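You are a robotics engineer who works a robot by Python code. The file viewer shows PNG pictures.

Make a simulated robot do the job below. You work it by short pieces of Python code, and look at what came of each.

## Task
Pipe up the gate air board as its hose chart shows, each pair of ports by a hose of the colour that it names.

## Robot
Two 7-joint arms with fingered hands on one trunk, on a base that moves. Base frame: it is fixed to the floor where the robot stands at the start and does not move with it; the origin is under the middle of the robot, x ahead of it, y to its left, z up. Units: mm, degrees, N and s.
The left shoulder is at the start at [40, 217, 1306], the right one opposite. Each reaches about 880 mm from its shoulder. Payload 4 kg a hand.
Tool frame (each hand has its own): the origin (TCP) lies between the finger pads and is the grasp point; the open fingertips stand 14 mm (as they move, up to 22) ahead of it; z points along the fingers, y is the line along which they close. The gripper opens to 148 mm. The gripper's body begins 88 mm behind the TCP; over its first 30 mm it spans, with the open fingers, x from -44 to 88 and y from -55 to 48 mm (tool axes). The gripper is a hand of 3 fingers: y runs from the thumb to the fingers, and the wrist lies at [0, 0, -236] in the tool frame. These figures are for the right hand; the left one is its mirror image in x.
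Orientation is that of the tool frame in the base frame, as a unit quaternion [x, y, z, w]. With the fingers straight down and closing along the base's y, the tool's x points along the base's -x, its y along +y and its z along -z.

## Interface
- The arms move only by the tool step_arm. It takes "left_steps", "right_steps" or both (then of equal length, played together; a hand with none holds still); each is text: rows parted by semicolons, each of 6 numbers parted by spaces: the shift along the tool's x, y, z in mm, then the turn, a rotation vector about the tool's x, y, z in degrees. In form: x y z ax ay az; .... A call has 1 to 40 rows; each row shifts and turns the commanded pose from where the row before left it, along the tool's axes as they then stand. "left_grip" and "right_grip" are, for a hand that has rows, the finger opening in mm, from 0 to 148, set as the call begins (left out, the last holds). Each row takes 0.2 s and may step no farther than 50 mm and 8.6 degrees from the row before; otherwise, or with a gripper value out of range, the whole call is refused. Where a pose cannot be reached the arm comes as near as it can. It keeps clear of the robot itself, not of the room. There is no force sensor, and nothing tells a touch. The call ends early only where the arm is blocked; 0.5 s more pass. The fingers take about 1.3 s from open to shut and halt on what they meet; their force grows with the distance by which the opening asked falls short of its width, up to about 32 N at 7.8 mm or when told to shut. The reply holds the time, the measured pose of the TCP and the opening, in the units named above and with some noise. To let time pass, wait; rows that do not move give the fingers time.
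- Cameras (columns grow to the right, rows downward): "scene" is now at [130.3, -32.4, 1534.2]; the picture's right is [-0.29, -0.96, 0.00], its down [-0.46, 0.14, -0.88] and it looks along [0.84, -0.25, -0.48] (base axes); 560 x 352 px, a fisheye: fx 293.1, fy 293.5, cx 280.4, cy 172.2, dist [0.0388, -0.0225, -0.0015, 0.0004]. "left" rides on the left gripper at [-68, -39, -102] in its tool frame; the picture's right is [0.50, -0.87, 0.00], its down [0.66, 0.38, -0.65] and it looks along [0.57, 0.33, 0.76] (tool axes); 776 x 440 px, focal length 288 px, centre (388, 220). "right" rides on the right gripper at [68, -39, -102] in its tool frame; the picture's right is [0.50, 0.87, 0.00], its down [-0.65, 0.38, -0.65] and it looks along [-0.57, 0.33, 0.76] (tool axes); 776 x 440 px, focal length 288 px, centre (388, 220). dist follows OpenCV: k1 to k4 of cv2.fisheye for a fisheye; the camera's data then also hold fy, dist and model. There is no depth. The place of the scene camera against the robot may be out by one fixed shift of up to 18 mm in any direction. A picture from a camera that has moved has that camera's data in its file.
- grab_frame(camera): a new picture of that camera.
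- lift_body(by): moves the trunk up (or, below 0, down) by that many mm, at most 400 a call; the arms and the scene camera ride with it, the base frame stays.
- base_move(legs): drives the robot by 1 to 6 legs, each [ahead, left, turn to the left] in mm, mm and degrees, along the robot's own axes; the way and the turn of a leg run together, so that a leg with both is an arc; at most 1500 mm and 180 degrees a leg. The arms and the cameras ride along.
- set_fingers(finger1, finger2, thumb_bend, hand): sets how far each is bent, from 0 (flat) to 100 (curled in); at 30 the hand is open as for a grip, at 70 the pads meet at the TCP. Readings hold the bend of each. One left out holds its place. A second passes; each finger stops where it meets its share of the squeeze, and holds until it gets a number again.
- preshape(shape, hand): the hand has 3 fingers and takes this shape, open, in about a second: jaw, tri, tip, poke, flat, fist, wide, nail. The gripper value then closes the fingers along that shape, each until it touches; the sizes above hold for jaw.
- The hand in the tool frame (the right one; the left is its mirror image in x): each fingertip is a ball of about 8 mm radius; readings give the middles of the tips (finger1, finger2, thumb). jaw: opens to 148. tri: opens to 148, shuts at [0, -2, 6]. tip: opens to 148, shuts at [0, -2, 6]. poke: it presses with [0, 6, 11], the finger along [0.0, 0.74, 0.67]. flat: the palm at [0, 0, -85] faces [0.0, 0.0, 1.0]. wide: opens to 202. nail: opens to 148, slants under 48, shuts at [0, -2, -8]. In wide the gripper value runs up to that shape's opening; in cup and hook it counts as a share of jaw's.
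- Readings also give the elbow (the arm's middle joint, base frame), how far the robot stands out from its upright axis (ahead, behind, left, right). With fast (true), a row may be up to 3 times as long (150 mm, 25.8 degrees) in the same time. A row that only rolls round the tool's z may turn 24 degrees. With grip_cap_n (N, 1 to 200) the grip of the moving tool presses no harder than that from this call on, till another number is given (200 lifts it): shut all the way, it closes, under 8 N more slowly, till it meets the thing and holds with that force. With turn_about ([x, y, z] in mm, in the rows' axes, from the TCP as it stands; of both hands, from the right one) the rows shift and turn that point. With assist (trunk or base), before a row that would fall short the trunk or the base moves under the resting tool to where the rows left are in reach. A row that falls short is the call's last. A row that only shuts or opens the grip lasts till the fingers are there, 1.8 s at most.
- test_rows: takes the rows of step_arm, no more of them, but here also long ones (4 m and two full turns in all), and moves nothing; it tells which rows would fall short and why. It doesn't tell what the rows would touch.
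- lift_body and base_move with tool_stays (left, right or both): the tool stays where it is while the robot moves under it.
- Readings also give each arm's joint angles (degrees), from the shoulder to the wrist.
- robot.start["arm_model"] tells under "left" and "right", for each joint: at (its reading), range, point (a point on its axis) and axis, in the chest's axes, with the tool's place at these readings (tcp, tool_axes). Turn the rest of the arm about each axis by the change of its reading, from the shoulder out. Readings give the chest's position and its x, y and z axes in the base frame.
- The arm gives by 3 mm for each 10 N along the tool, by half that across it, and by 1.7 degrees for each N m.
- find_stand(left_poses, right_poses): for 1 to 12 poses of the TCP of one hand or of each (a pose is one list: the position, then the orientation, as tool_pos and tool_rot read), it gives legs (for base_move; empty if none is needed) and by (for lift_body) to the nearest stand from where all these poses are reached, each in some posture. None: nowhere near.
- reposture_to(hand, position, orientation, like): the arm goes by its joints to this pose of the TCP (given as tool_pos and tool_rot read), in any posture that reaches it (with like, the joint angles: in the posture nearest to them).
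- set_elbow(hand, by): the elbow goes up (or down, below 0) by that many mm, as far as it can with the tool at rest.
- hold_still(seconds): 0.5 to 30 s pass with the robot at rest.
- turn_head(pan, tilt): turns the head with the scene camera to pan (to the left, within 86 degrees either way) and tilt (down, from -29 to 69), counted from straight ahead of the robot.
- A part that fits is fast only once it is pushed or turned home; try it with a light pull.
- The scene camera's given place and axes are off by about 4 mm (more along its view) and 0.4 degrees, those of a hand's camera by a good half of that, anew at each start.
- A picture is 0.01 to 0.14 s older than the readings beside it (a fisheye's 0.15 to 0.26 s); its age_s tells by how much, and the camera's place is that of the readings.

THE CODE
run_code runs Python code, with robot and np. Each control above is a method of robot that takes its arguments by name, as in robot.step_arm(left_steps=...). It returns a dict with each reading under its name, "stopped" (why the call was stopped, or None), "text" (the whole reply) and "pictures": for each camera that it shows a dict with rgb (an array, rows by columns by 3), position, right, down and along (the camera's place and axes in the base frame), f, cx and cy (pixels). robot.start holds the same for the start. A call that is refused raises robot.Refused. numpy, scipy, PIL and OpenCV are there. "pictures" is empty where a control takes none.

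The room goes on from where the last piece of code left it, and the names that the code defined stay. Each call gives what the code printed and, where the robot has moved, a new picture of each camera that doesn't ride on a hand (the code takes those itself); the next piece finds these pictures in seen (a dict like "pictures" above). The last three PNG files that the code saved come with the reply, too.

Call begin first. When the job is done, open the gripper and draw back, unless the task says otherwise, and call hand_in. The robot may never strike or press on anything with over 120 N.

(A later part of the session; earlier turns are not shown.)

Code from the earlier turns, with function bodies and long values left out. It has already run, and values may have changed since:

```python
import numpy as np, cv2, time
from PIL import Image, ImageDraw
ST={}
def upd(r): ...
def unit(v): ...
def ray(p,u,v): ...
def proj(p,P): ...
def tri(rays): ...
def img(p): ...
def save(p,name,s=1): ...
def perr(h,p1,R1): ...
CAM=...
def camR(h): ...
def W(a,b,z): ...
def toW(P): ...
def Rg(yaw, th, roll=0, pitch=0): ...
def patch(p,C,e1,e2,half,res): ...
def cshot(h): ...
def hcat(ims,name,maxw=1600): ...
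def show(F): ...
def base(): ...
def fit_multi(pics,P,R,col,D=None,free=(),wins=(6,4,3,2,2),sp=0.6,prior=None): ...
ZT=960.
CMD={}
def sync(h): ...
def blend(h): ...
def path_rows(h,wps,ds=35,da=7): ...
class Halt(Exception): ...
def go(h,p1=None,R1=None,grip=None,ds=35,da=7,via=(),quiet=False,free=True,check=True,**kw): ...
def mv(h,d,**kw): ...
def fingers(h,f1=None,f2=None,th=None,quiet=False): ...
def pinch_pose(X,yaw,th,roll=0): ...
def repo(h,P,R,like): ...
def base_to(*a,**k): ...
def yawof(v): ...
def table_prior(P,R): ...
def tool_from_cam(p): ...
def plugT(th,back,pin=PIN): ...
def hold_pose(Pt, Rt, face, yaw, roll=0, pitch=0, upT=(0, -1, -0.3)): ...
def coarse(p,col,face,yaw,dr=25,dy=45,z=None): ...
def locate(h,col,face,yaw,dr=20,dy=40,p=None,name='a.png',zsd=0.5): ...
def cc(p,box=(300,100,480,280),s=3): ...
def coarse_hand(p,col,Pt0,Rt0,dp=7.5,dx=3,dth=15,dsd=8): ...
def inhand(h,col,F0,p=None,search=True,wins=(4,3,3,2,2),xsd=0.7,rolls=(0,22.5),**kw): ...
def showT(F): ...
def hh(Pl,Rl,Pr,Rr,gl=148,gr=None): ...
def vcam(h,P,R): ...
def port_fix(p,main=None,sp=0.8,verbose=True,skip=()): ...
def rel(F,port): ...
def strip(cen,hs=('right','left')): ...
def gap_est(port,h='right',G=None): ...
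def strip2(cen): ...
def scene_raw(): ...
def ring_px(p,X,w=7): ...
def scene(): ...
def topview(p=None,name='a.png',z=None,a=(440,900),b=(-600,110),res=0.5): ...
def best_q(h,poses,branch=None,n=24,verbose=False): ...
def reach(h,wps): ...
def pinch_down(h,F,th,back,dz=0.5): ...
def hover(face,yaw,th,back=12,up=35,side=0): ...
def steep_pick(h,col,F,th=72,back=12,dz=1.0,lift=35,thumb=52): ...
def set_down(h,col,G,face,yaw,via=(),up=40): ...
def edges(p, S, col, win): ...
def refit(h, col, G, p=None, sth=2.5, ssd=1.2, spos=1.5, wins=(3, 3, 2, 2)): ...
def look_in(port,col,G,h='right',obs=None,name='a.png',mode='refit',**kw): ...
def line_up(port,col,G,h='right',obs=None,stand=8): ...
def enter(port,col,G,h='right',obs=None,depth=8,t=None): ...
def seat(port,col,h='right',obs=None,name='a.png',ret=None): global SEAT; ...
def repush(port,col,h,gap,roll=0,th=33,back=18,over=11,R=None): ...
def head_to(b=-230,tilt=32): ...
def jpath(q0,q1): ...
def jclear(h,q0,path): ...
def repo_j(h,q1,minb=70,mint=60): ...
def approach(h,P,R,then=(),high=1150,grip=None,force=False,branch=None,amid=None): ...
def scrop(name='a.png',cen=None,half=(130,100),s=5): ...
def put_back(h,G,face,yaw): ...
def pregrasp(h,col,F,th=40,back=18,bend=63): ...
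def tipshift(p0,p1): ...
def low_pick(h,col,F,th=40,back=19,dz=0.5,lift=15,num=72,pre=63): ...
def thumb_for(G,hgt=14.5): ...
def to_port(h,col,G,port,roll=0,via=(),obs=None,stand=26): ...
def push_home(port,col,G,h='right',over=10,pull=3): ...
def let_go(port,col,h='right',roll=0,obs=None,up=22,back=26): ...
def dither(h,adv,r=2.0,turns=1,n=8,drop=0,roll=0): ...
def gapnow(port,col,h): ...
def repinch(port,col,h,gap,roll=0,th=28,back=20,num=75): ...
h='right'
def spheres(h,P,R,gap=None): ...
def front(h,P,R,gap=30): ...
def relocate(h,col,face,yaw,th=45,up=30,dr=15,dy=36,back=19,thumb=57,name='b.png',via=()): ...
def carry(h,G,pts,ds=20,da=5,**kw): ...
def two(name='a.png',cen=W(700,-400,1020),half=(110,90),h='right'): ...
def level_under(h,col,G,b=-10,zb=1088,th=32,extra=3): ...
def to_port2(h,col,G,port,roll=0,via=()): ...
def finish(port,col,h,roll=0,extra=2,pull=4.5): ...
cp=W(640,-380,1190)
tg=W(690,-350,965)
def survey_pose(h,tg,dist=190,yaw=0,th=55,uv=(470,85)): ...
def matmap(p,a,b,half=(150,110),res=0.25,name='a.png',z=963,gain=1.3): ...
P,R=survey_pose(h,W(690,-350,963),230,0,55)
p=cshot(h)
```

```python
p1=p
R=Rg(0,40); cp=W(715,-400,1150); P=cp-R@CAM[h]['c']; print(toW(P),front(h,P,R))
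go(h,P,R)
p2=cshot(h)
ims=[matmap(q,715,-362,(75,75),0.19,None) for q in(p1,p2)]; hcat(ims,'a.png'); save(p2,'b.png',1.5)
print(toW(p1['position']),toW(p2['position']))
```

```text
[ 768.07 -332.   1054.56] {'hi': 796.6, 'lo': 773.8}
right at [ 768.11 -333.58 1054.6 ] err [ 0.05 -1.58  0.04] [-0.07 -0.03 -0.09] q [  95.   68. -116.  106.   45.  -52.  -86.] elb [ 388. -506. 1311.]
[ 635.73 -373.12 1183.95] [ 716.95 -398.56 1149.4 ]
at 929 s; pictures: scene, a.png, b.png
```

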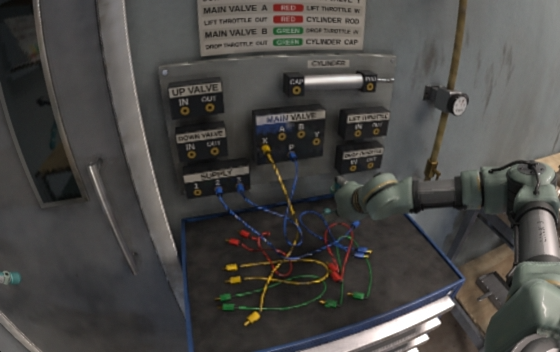

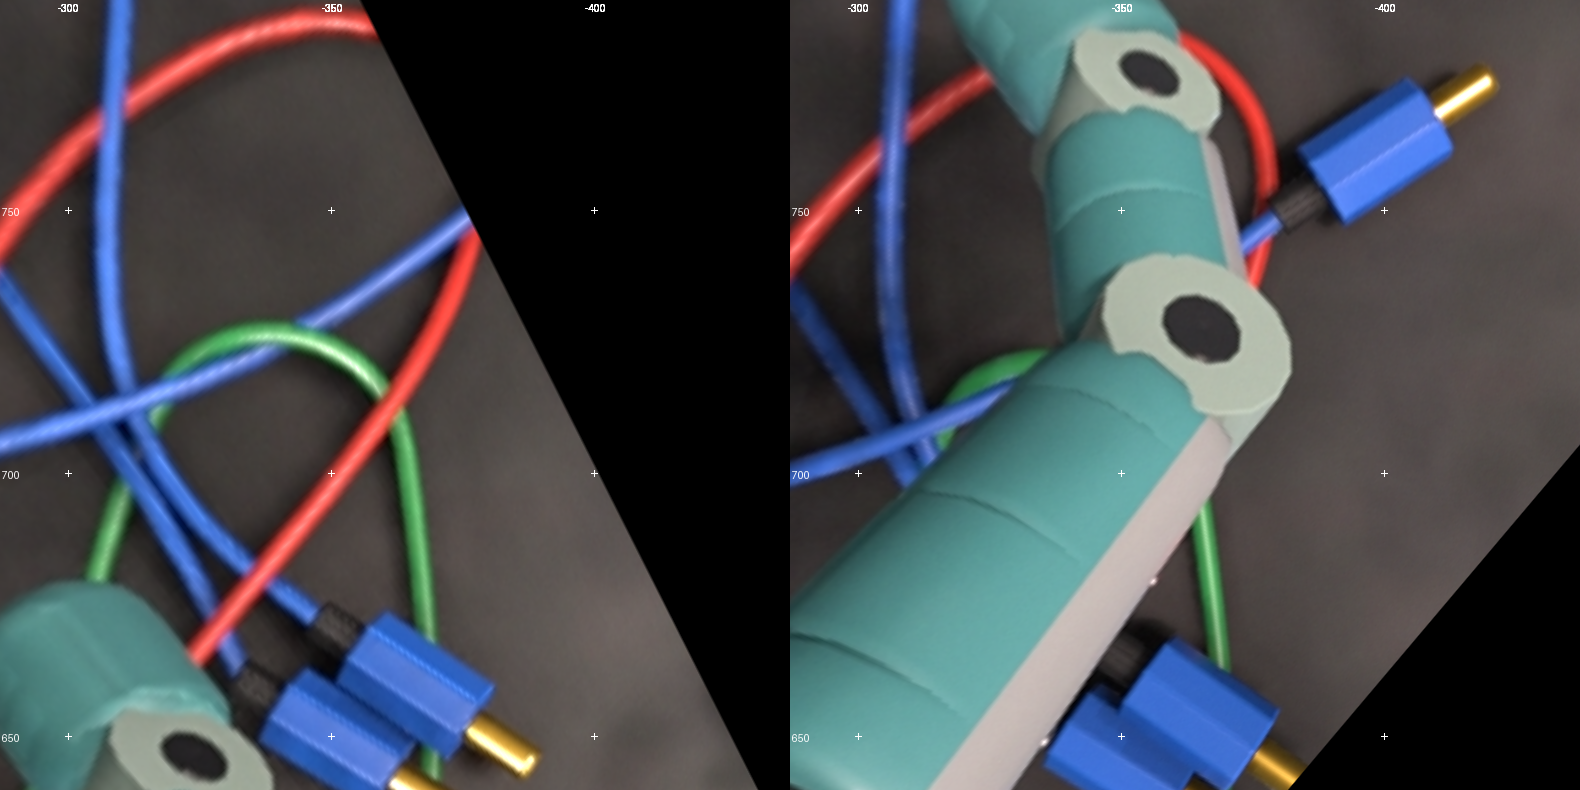

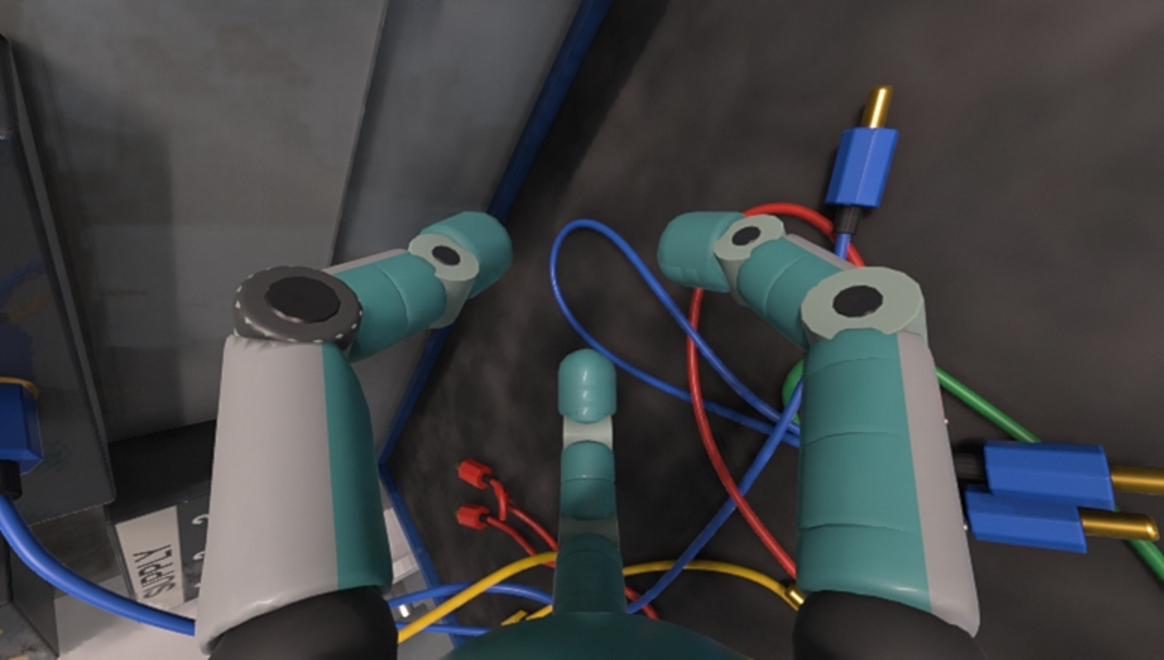

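```python
go(h,W(720,-350,1060),Rg(10,42))
upd(robot.preshape(shape='poke',hand=h)); print(ST['right_fingertips'],ST['right_bend'])
```

```text
right at [ 719.51 -349.88 1059.9 ] err [-0.49  0.12 -0.1 ] [-0.06  0.01 -0.11] q [ 100.   79. -120.  111.   52.  -42. -108.] elb [ 334. -535. 1315.]
[[14.7, 8.5, -28.5], [-14.8, 7.1, -29.0], [-0.4, 4.6, 5.0]] [78.0, 78.0, 94.0]
at 932 s; pictures: scene
```

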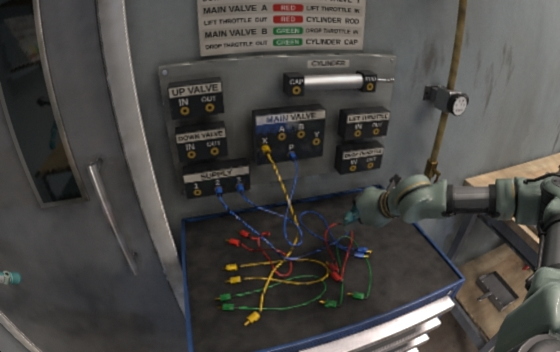

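```python
TH=np.array([0,4.6,5.0])
def poke_pose(a,b,zbot,yaw=10,th=60):
    R=Rg(yaw,th); return W(a,b,zbot+8)-R@TH,R
P,R=poke_pose(710,-362,ZT+32)
go(h,P,R,ds=15)
p3=cshot(h)
im=img(p3).resize((1552,880),Image.BICUBIC); d=ImageDraw.Draw(im)
for z in (962,968,975,982):
    u,v=proj(p3,W(710,-362,z))*2; d.line([u-5,v,u+5,v],fill='yellow'); d.line([u,v-5,u,v+5],fill='yellow')
im.save('a.png')
```

```text
right at [ 709.04 -361.31 1006.5 ] err [-2.43  0.43 -0.13] [ 0.15 -0.18  0.1 ] q [ 102.   71. -125.  101.   81.  -48. -127.] elb [ 372. -515. 1324.]
at 934 s; pictures: scene, a.png
```

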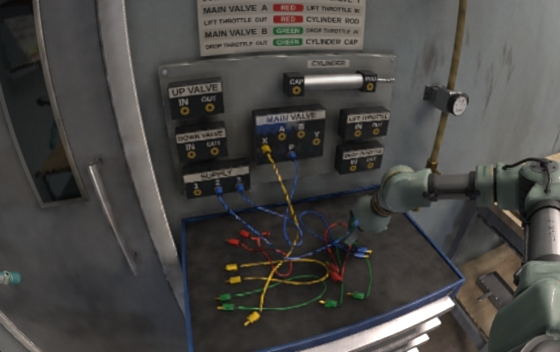

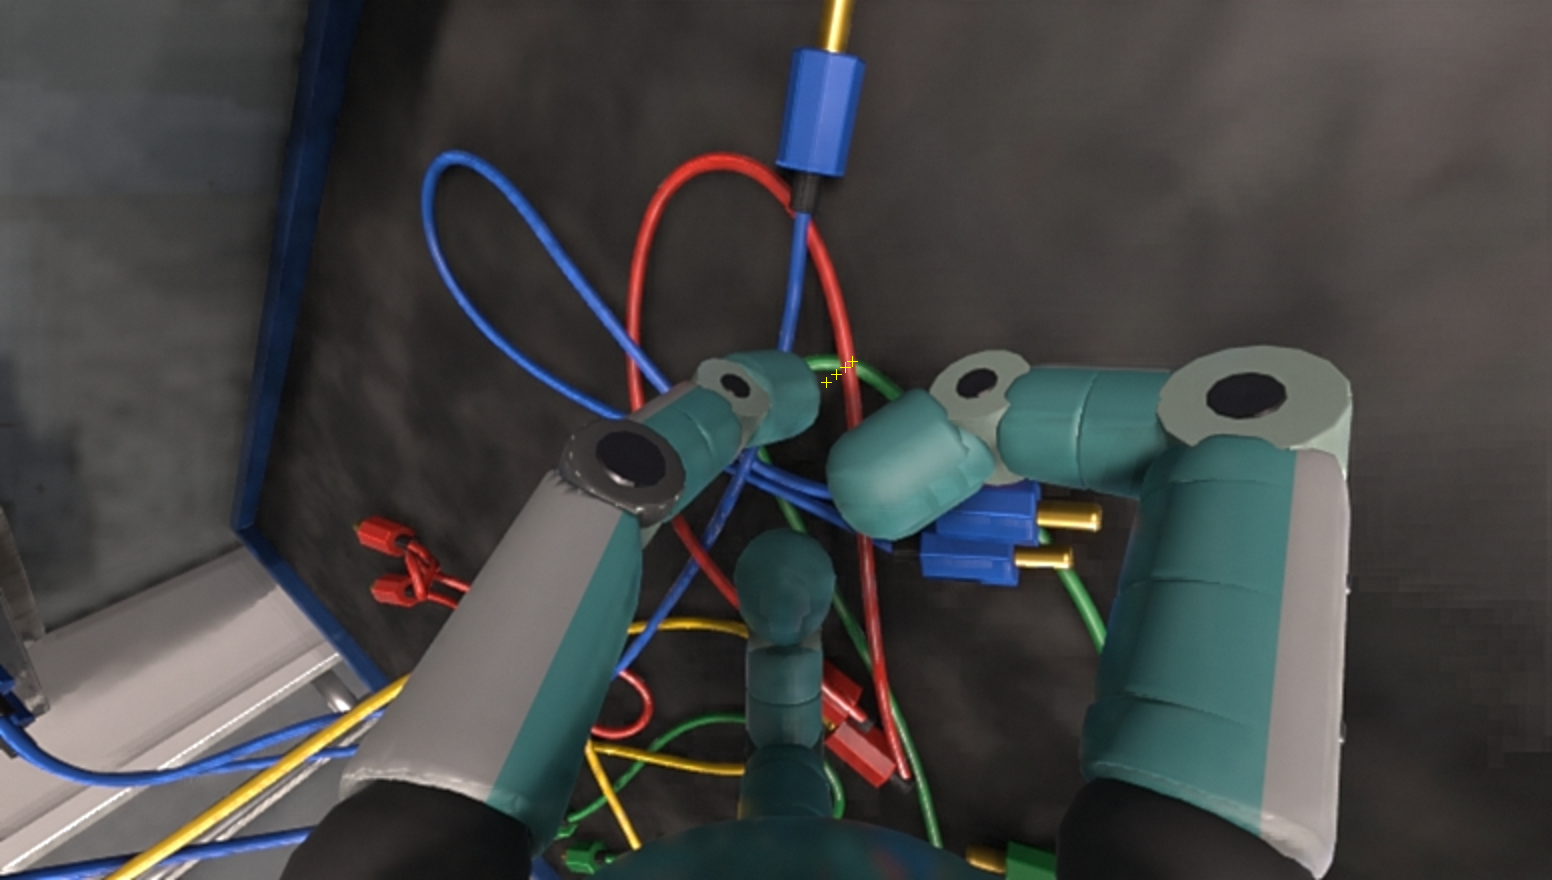

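```python
L='left'
fingers(L,55,55,50,quiet=True)
go(L,W(740,10,1170),Rg(-10,45),via=[(W(660,100,1220),None)])
q1=cshot(L)
go(L,W(760,-40,1150),Rg(-10,45))
q2=cshot(L)
hcat([img(q1),img(q2)],'a.png')
```

```text
left at [ 740.53    8.79 1170.2 ] err [ 0.53 -1.21  0.2 ] [-0.22 -0.04 -0.13] q [ 106.    5. -107.   89.   79.  -68.  -82.] elb [ 448.  280. 1403.]
left at [ 760.01  -40.29 1151.4 ] err [ 0.01 -0.29  1.4 ] [0.02 0.1  0.22] q [ 103.   -4. -107.   78.   79.  -67.  -84.] elb [ 457.  228. 1381.]
at 941 s; pictures: scene, a.png
```

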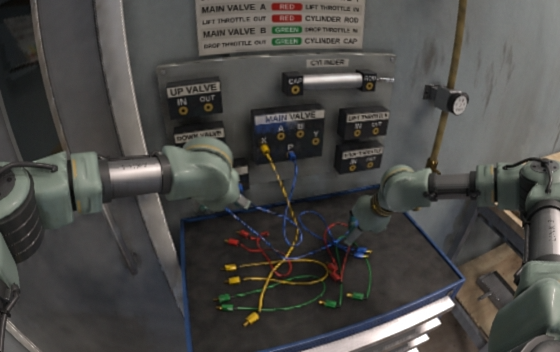

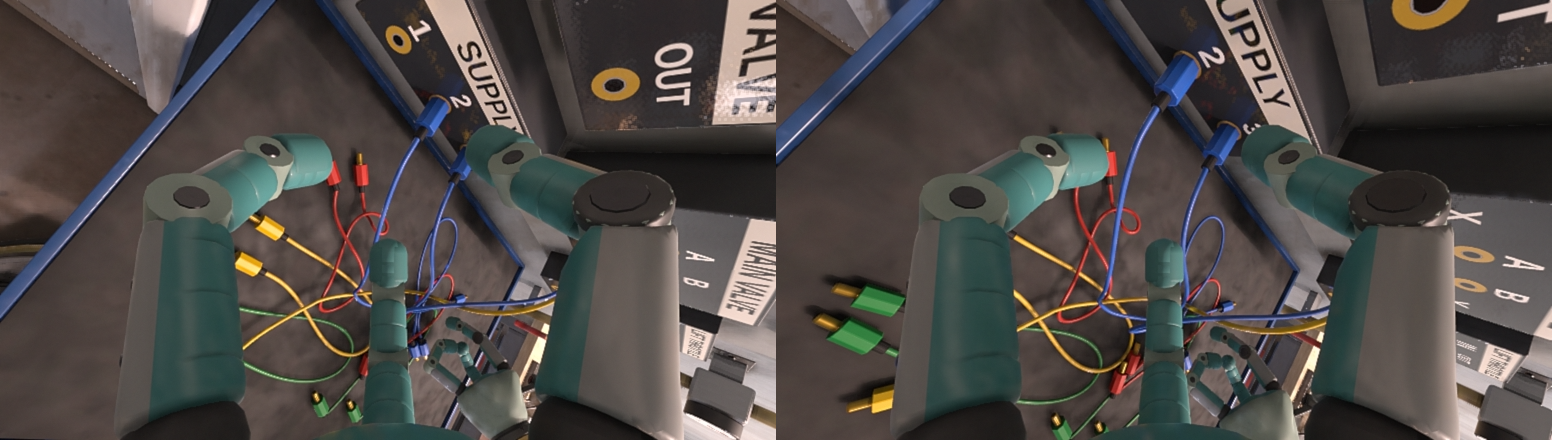

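```python
def trace(p,pts,col,n=60):
    pts=np.array(pts,float); s=np.r_[0,np.cumsum(np.linalg.norm(np.diff(pts,axis=0),axis=1))]; t=np.linspace(0,s[-1],n)
    return np.c_[np.interp(t,s,pts[:,0]),np.interp(t,s,pts[:,1])]
def stereo(pa,A,pb,B):
    B=trace(pb,B,None,200); out=[]
    for uv in A:
        ra=ray(pa,*uv); c=[tri([ra,ray(pb,*w)]) for w in B]; i=int(np.argmin([x[1][0] for x in c])); out.append(np.r_[toW(c[i][0]),c[i][1][0]])
    return np.array(out)
A2=[(381,106),(362,140),(351,170),(344,205),(338,240),(332,275)]
print(stereo(q2,A2,q1,[(419,138),(405,160),(395,185),(386,215),(378,240),(368,270),(358,295)]))
go(L,W(700,0,1110),Rg(-20,40))
q3=cshot(L); save(q3,'a.png',2)
```

```text
[[ 814.16  -28.87 1107.47    0.48]
 [ 795.67  -35.18 1099.08    0.14]
 [ 778.94  -42.31 1095.08    0.14]
 [ 761.96  -57.46 1084.6     0.12]
 [ 742.5   -79.91 1066.15    0.14]
 [ 717.07 -111.23 1039.05    0.16]]
left at [ 700.67    0.61 1110.3 ] err [0.67 0.61 0.3 ] [ 0.11 -0.19  0.06] q [  98.   10. -109.  102.   58.  -65.  -76.] elb [ 450.  317. 1353.]
at 944 s; pictures: scene, a.png
```

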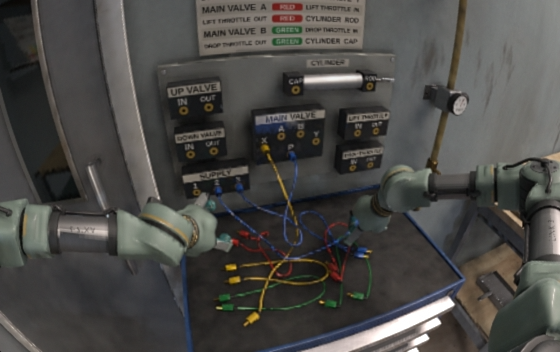

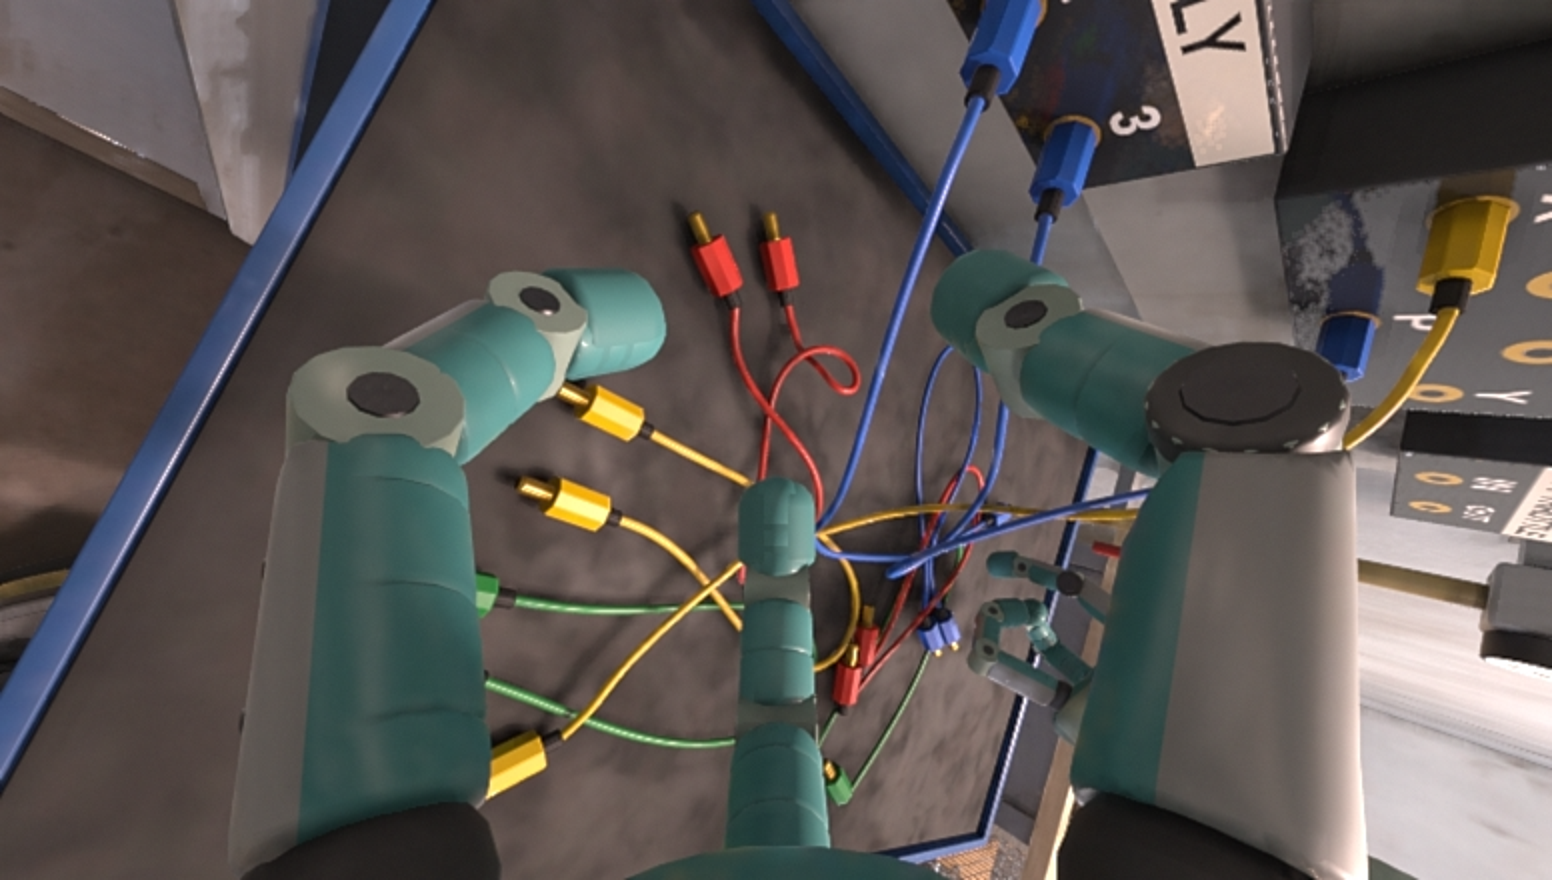

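```python
A3=np.array([(978,100),(945,180),(915,260),(890,340),(868,410),(848,480),(822,530)])/2
print(stereo(q3,A3[:6],q2,[(381,106),(362,140),(351,170),(344,205),(338,240),(332,275),(326,302)]))
```

```text
[[ 814.48  -30.39 1104.67    0.07]
 [ 793.35  -36.66 1097.69    0.02]
 [ 775.63  -50.27 1085.35    0.13]
 [ 756.58  -70.19 1069.6     0.15]
 [ 736.51  -92.94 1051.31    0.01]
 [ 710.64 -119.35 1031.46    0.05]]
at 944 s; pictures: none, as the robot has not moved
```

```python
Hs=W(746,-82,1060); R=Rg(-42,50); z=R[:,2]
fingers(L,60,60,60)
P=Hs-28*z-R[:,1]*(-4)
print(reach(L,[(P,R),(P+48*z,R),(W(680,60,1130),Rg(-30,45)),(W(620,100,1150),Rg(-30,45))])[:200])
go(L,P,R,ds=15)
ims=[img(cshot(L))]
go(L,P+46*z,R,ds=8)
ims.append(img(cshot(L)))
hcat(ims,'a.png')
```

```text
left bend [60.0, 60.0, 60.0] tips [[-22.6, 12.5, 5.7], [22.9, 13.1, 6.4], [0.3, -27.0, 6.1]]
every row is in reach
left fingertips at the last pose, as now bent (base frame): [[587.0, 254.0, 1136.0], [573.0, 210.0, 1136.0], [606.0, 223.0, 1164.0]]
left at [ 730.75  -67.37 1078.2 ] err [ 0.41  0.53 -0.68] [-0.14 -0.07 -0.  ] q [  99.   -0. -114.   76.   91.  -38. -134.] elb [ 460.  255. 1351.]
left at [ 752.75  -87.12 1041.9 ] err [ 0.42  0.57 -1.74] [-0.04 -0.04  0.02] q [  92.   -5. -113.   65.   94.  -38. -143.] elb [ 469.  223. 1313.]
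at 950 s; pictures: scene, a.png
```

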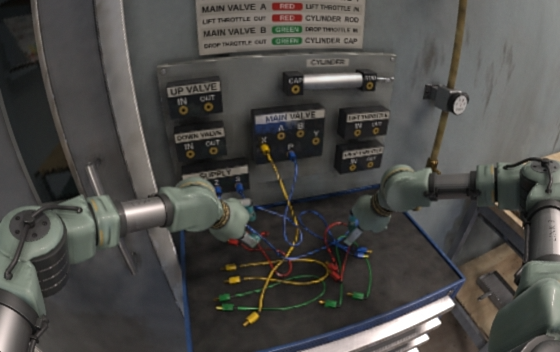

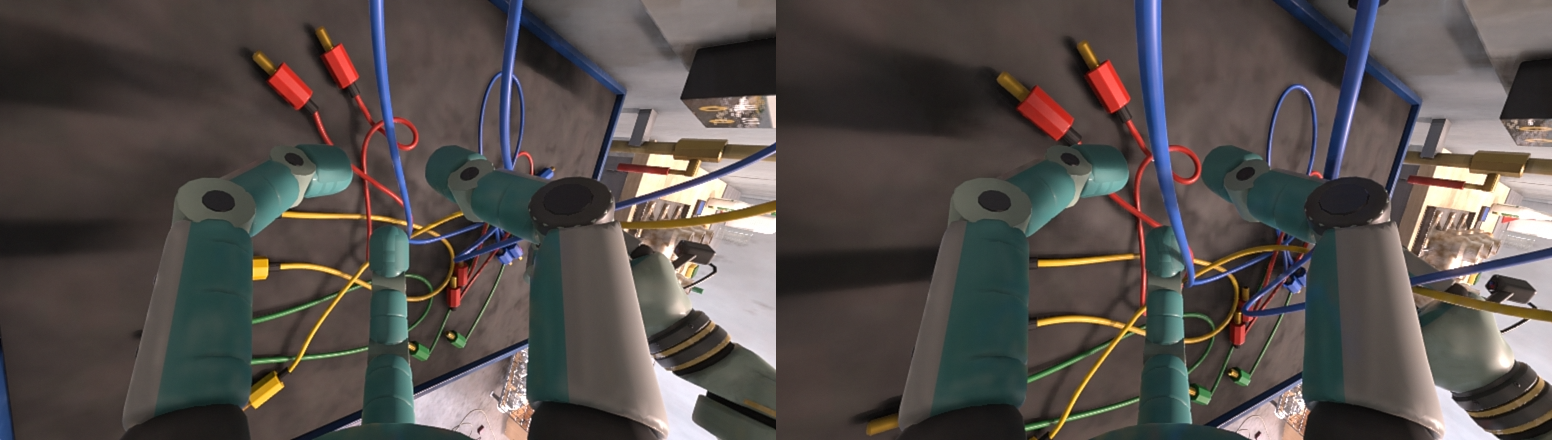

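```python
fingers(L,71,71,71)
P,R=poke_pose(711,-362,ZT+4)
go(h,P,R,ds=6,free=False); print(ST['right_fingertips'])
def both(name='a.png'):
    a=cshot(L); b=cshot(h); hcat([img(a),img(b)],name); return a,b
both('b.png')
go(L,W(705,-10,1080),Rg(-40,50),ds=10)
both()
```

```text
left bend [70.0, 70.0, 70.0] tips [[-8.2, 5.7, 4.8], [7.5, 5.1, 6.3], [-0.1, -6.3, 5.3]]
right at [ 712.84 -363.57  978.6 ] err [ 0.38 -1.83 -0.03] [ 0.1  -0.08 -0.01] q [  98.   70. -125.   99.   77.  -44. -125.] elb [ 380. -508. 1311.]
[[16.4, 11.1, -32.4], [-16.5, 9.0, -32.7], [-0.1, 0.3, 6.2]]
left at [ 708.73  -10.26 1080.2 ] err [ 3.73 -0.26  0.2 ] [0.06 0.05 0.09] q [ 101.    9. -116.   89.   82.  -38. -124.] elb [ 453.  314. 1370.]
at 957 s; pictures: scene, b.png, a.png
```

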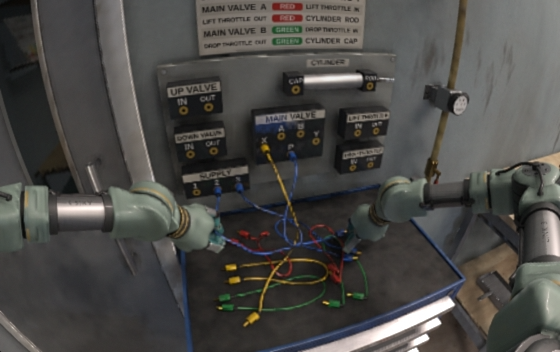

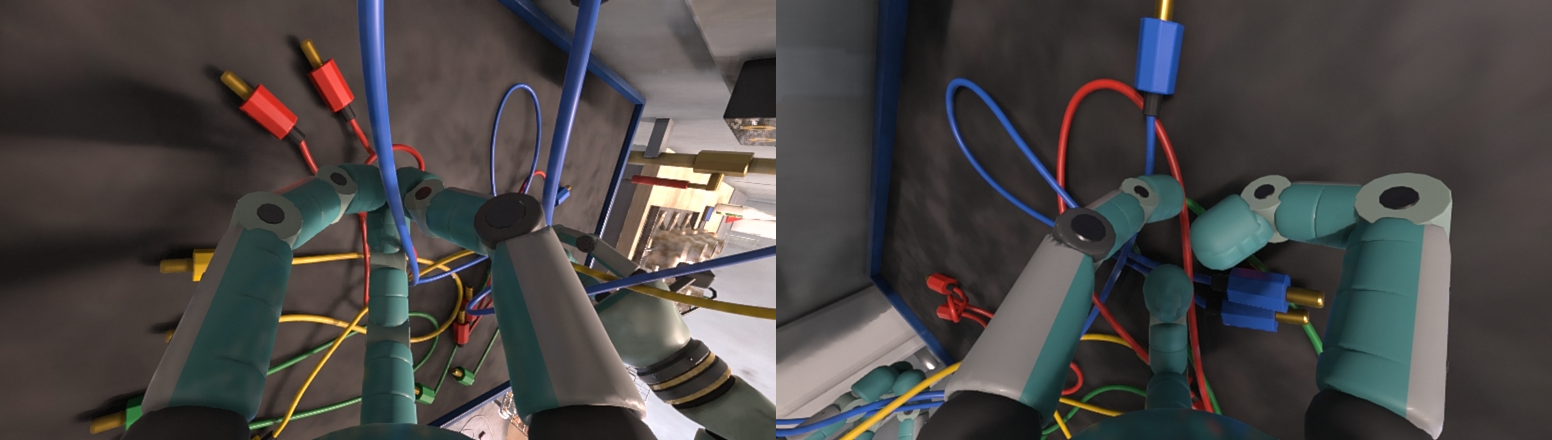

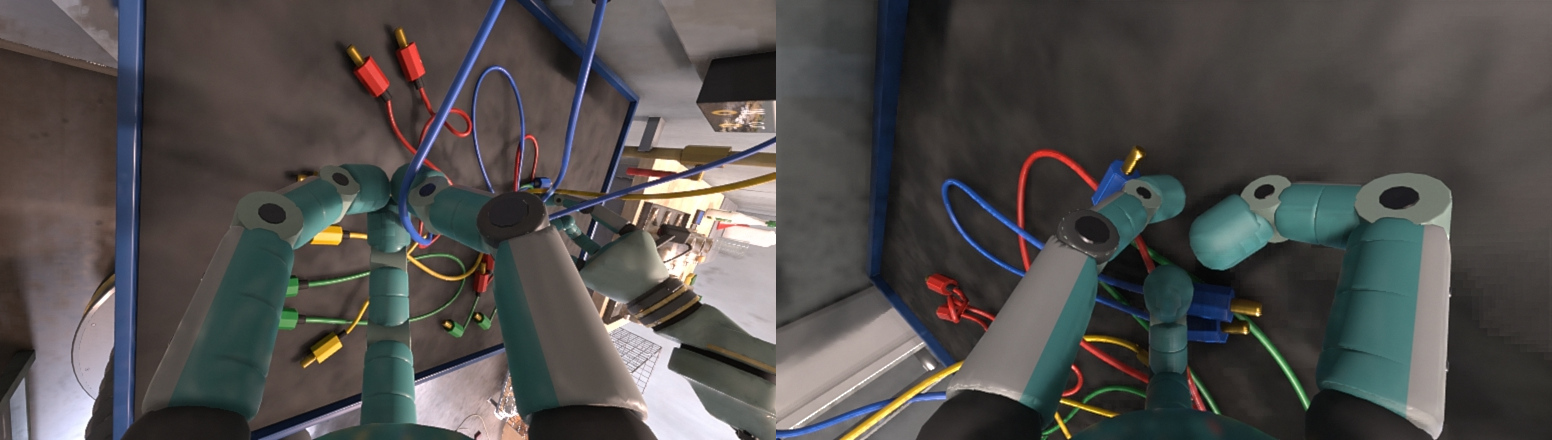

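```python
mv(h,(0,0,50),ds=12)
upd(robot.preshape(shape='jaw',hand=h))
fingers(h,58,58,57,quiet=True)
def survey(h,a,b,dist=200,yaw=0,th=55,uv=(400,80),half=(130,130),res=0.26,name='a.png',via=()):
    P,R=survey_pose(h,W(a,b,963),dist,yaw,th,uv)
    go(h,P,R,via=via,ds=25)
    p=cshot(h); im=matmap(p,a,b,half,res,None); hcat([im,img(p).rotate(-90 if h=='right' else 90,expand=True)],name); return p
p=survey(h,700,-320,190,0,55,uv=(470,110))
```

```text
right at [ 712.61 -362.29 1028.6 ] err [ 0.15 -0.55 -0.03] [ 0.17 -0.16  0.01] q [ 105.   72. -123.  102.   84.  -53. -127.] elb [ 364. -520. 1327.]
right at [ 687.11 -282.21 1041.  ] err [-0.77 -0.31  0.32] [ 0.38  0.02 -0.03] q [ 105.   66. -124.  119.   67.  -67.  -82.] elb [ 400. -495. 1335.]
at 964 s; pictures: scene, a.png
```

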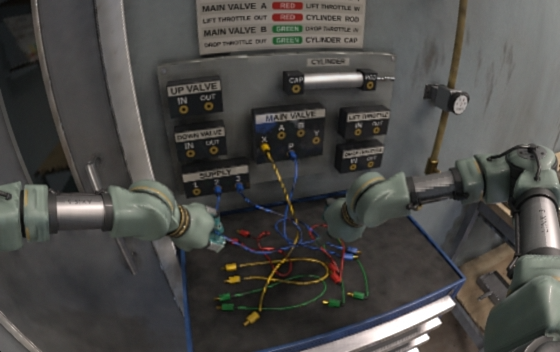

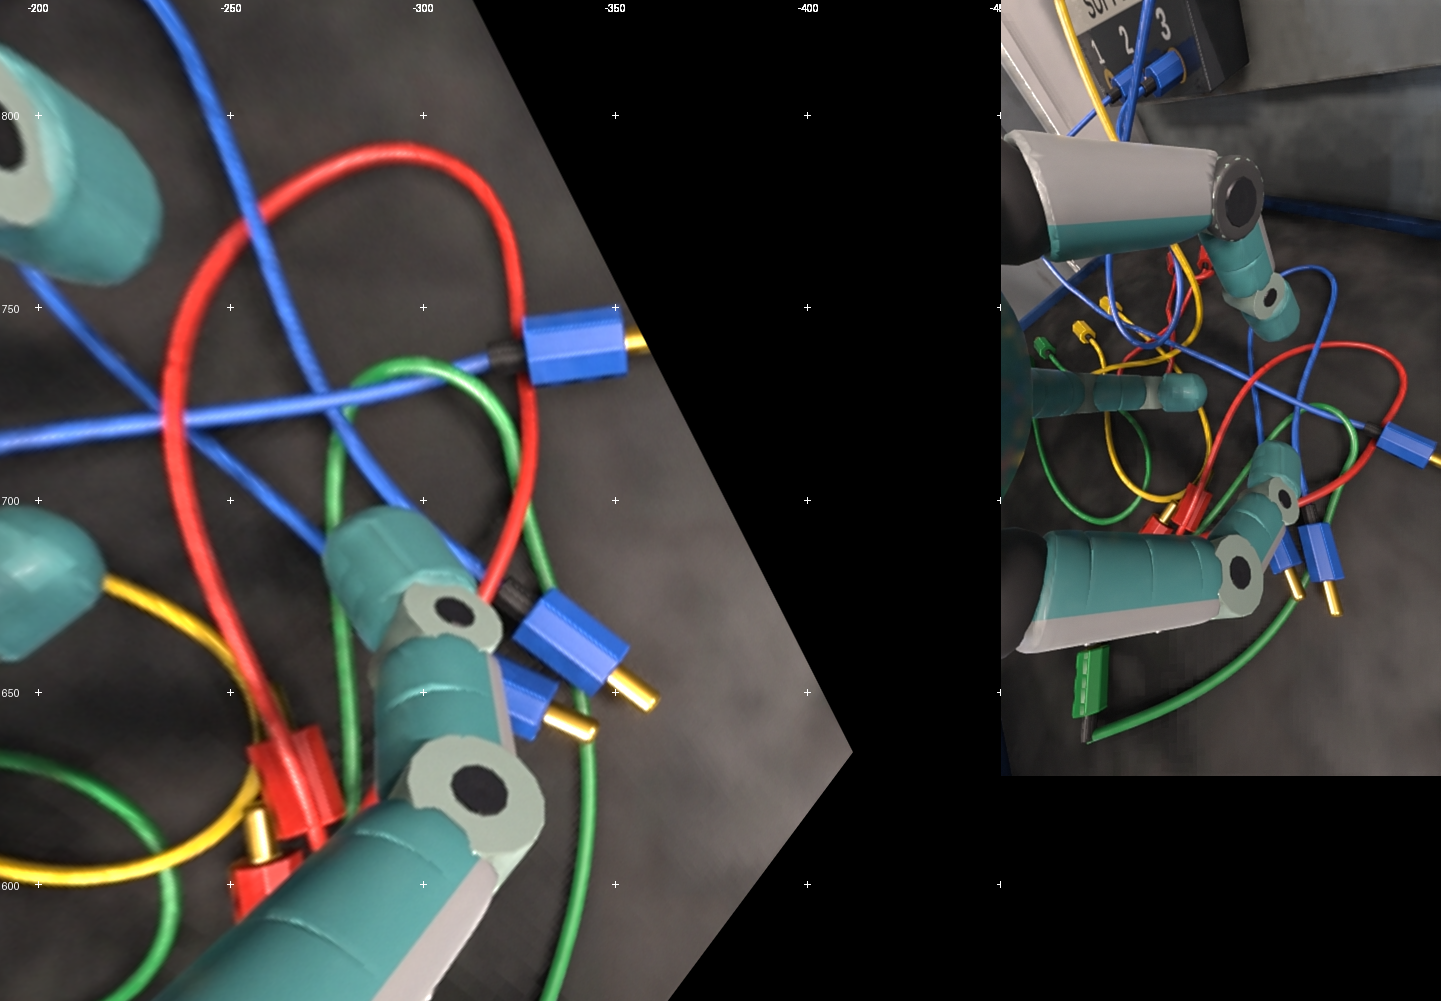

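```python
pa=survey(h,630,-290,150,0,60,uv=(430,75),half=(80,90),res=0.2,name='a.png')
pb=survey(h,630,-290,160,55,50,uv=(430,75),half=(80,90),res=0.2,name='b.png')
print(toW(pa['position']),toW(pb['position']))
```

```text
right at [ 606.49 -243.62  996.3 ] err [ 1.12  0.19 -1.25] [-0.18  0.11 -0.02] q [  99.   64. -125.  132.   63.  -78.  -65.] elb [ 411. -488. 1317.]
right at [ 572.97 -293.51 1002.3 ] err [-0.51 -0.79  0.69] [-0.1   0.19  0.38] q [   4.   35.   27.  118.  115. -127. -172.] elb [ 256. -417. 1022.]
[ 591.51 -309.93 1104.98] [ 610.63 -359.85 1104.89]
at 972 s; pictures: scene, a.png, b.png
```

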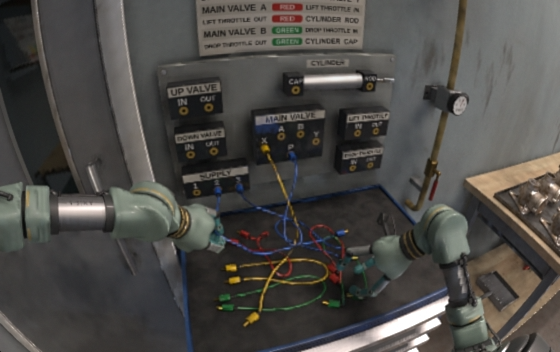

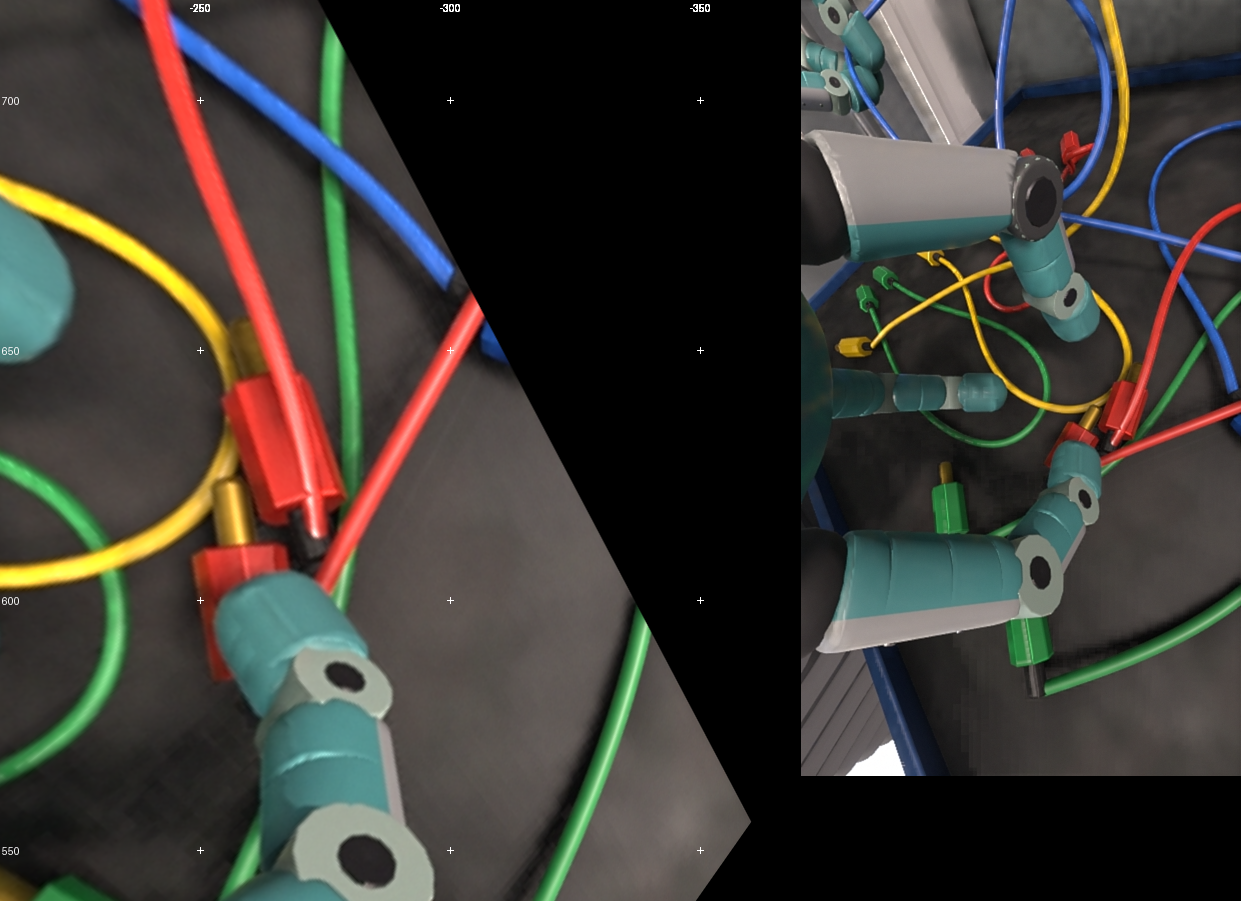

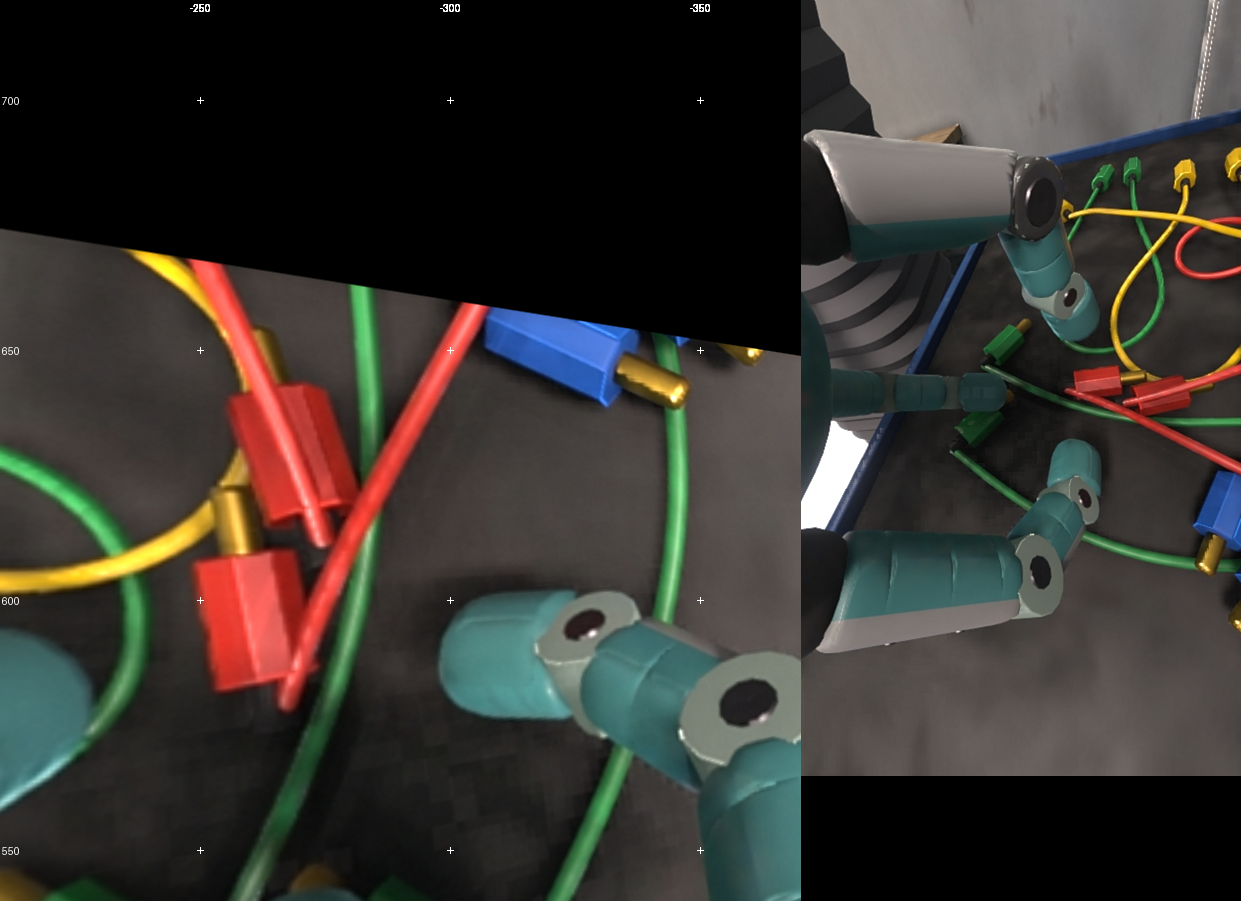

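```python
go(h,W(600,-320,1060),Rg(10,55),ds=20,da=6)
R=Rg(-28,68); X=W(638,-301,974)
fingers(h,64,64,56)
P=X-R@np.array([0,9.5,6])
go(h,P+[0,0,32],R,ds=20,da=6)
p=cshot(h)
def mark(p,pts,box=(290,90,490,290),s=4):
    im=img(p).crop(box).resize(((box[2]-box[0])*s,(box[3]-box[1])*s),Image.BICUBIC); d=ImageDraw.Draw(im)
    for X in pts:
        u,v=(proj(p,X)-box[:2])*s; d.line([u-5,v,u+5,v],fill='cyan'); d.line([u,v-5,u,v+5],fill='cyan')
    return im
mark(p,[W(638,-301,z) for z in(962,972,982,992)]).save('a.png')
```

```text
right at [ 600.26 -319.95 1060.5 ] err [0.26 0.05 0.5 ] [-0.13 -0.17  0.05] q [   9.   46.   13.  133.   95. -129. -111.] elb [ 289. -456. 1072.]
right bend [64.0, 64.0, 56.0] tips [[15.7, 8.7, 5.7], [-16.9, 10.7, 5.7], [-0.8, -33.9, 6.3]]
right at [ 642.74 -303.53 1014.4 ] err [-1.06  0.55 -0.72] [-0.25  0.21  0.22] q [  36.   51.  -28.  117.   98. -142.  -53.] elb [ 382. -446. 1130.]
at 977 s; pictures: scene, a.png
```

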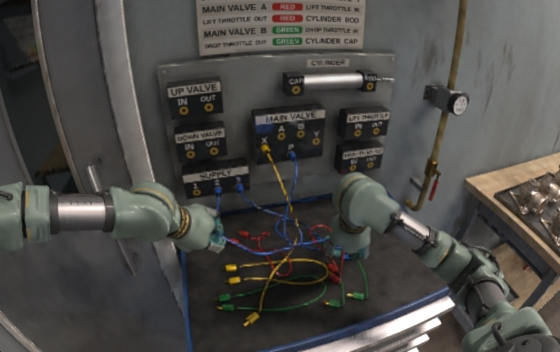

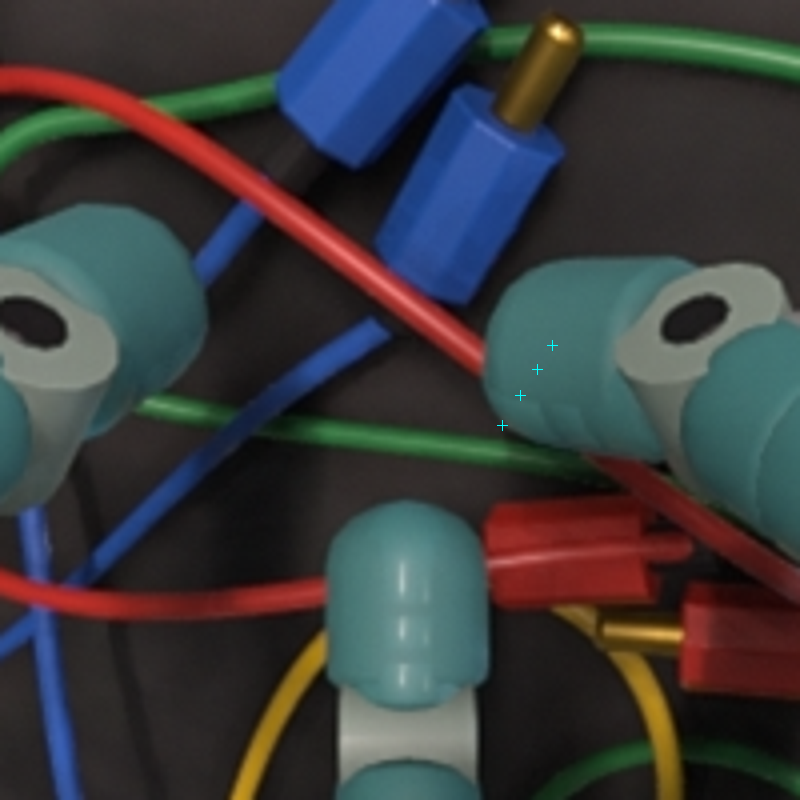

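```python
P=W(637,-299,972)-R@np.array([0,9.5,6])
go(h,P,R,ds=6,free=False)
ims=[mark(cshot(h),[],s=3)]
fingers(h,72,72)
ims.append(mark(cshot(h),[],s=3))
hcat(ims,'a.png')
```

```text
right at [ 643.1  -302.79  981.4 ] err [ 0.31 -0.71  0.28] [-0.2   0.11  0.24] q [  30.   48.  -26.  115.   90. -137.  -59.] elb [ 369. -438. 1101.]
right bend [70.0, 70.0, 56.0] tips [[7.5, 2.8, 5.1], [-7.1, 3.2, 4.6], [-0.8, -33.9, 6.3]]
at 982 s; pictures: scene, a.png
```

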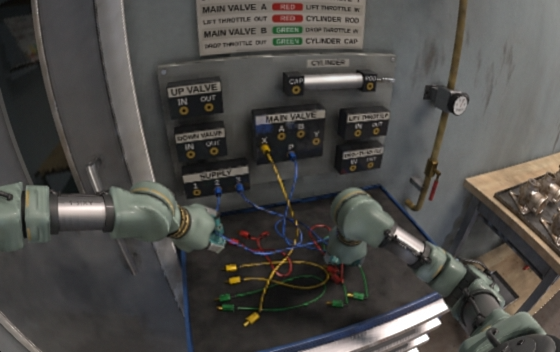

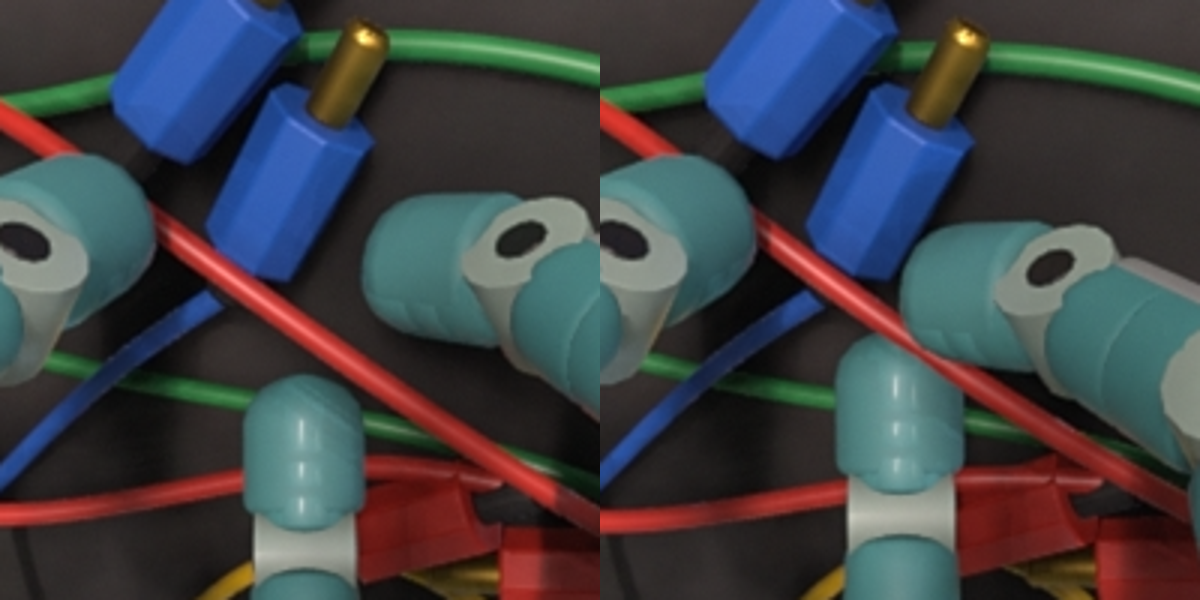

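```python
fingers(h,th=70)
mv(h,(5,-10,60),ds=10)
ims=[img(cshot(h))]
go(h,W(690,-420,1040),Rg(-10,62),ds=12,da=5)
ims.append(img(cshot(h)))
hcat(ims,'a.png')
```

```text
right bend [68.0, 69.0, 76.0] tips [[7.0, 10.6, 7.8], [-8.4, 4.9, 6.2], [0.9, 1.0, 1.2]]
right at [ 647.8  -313.13 1043.1 ] err [ 0.01 -1.05  1.98] [0.15 0.15 0.3 ] q [  40.   54.  -30.  117.  104. -143.  -52.] elb [ 388. -458. 1150.]
right at [ 689.2  -419.31 1040.5 ] err [-0.8   0.69  0.5 ] [0.16 0.08 0.14] q [  24.   54.   -1.  104.   85. -118. -111.] elb [ 341. -477. 1127.]
at 990 s; pictures: scene, a.png
```

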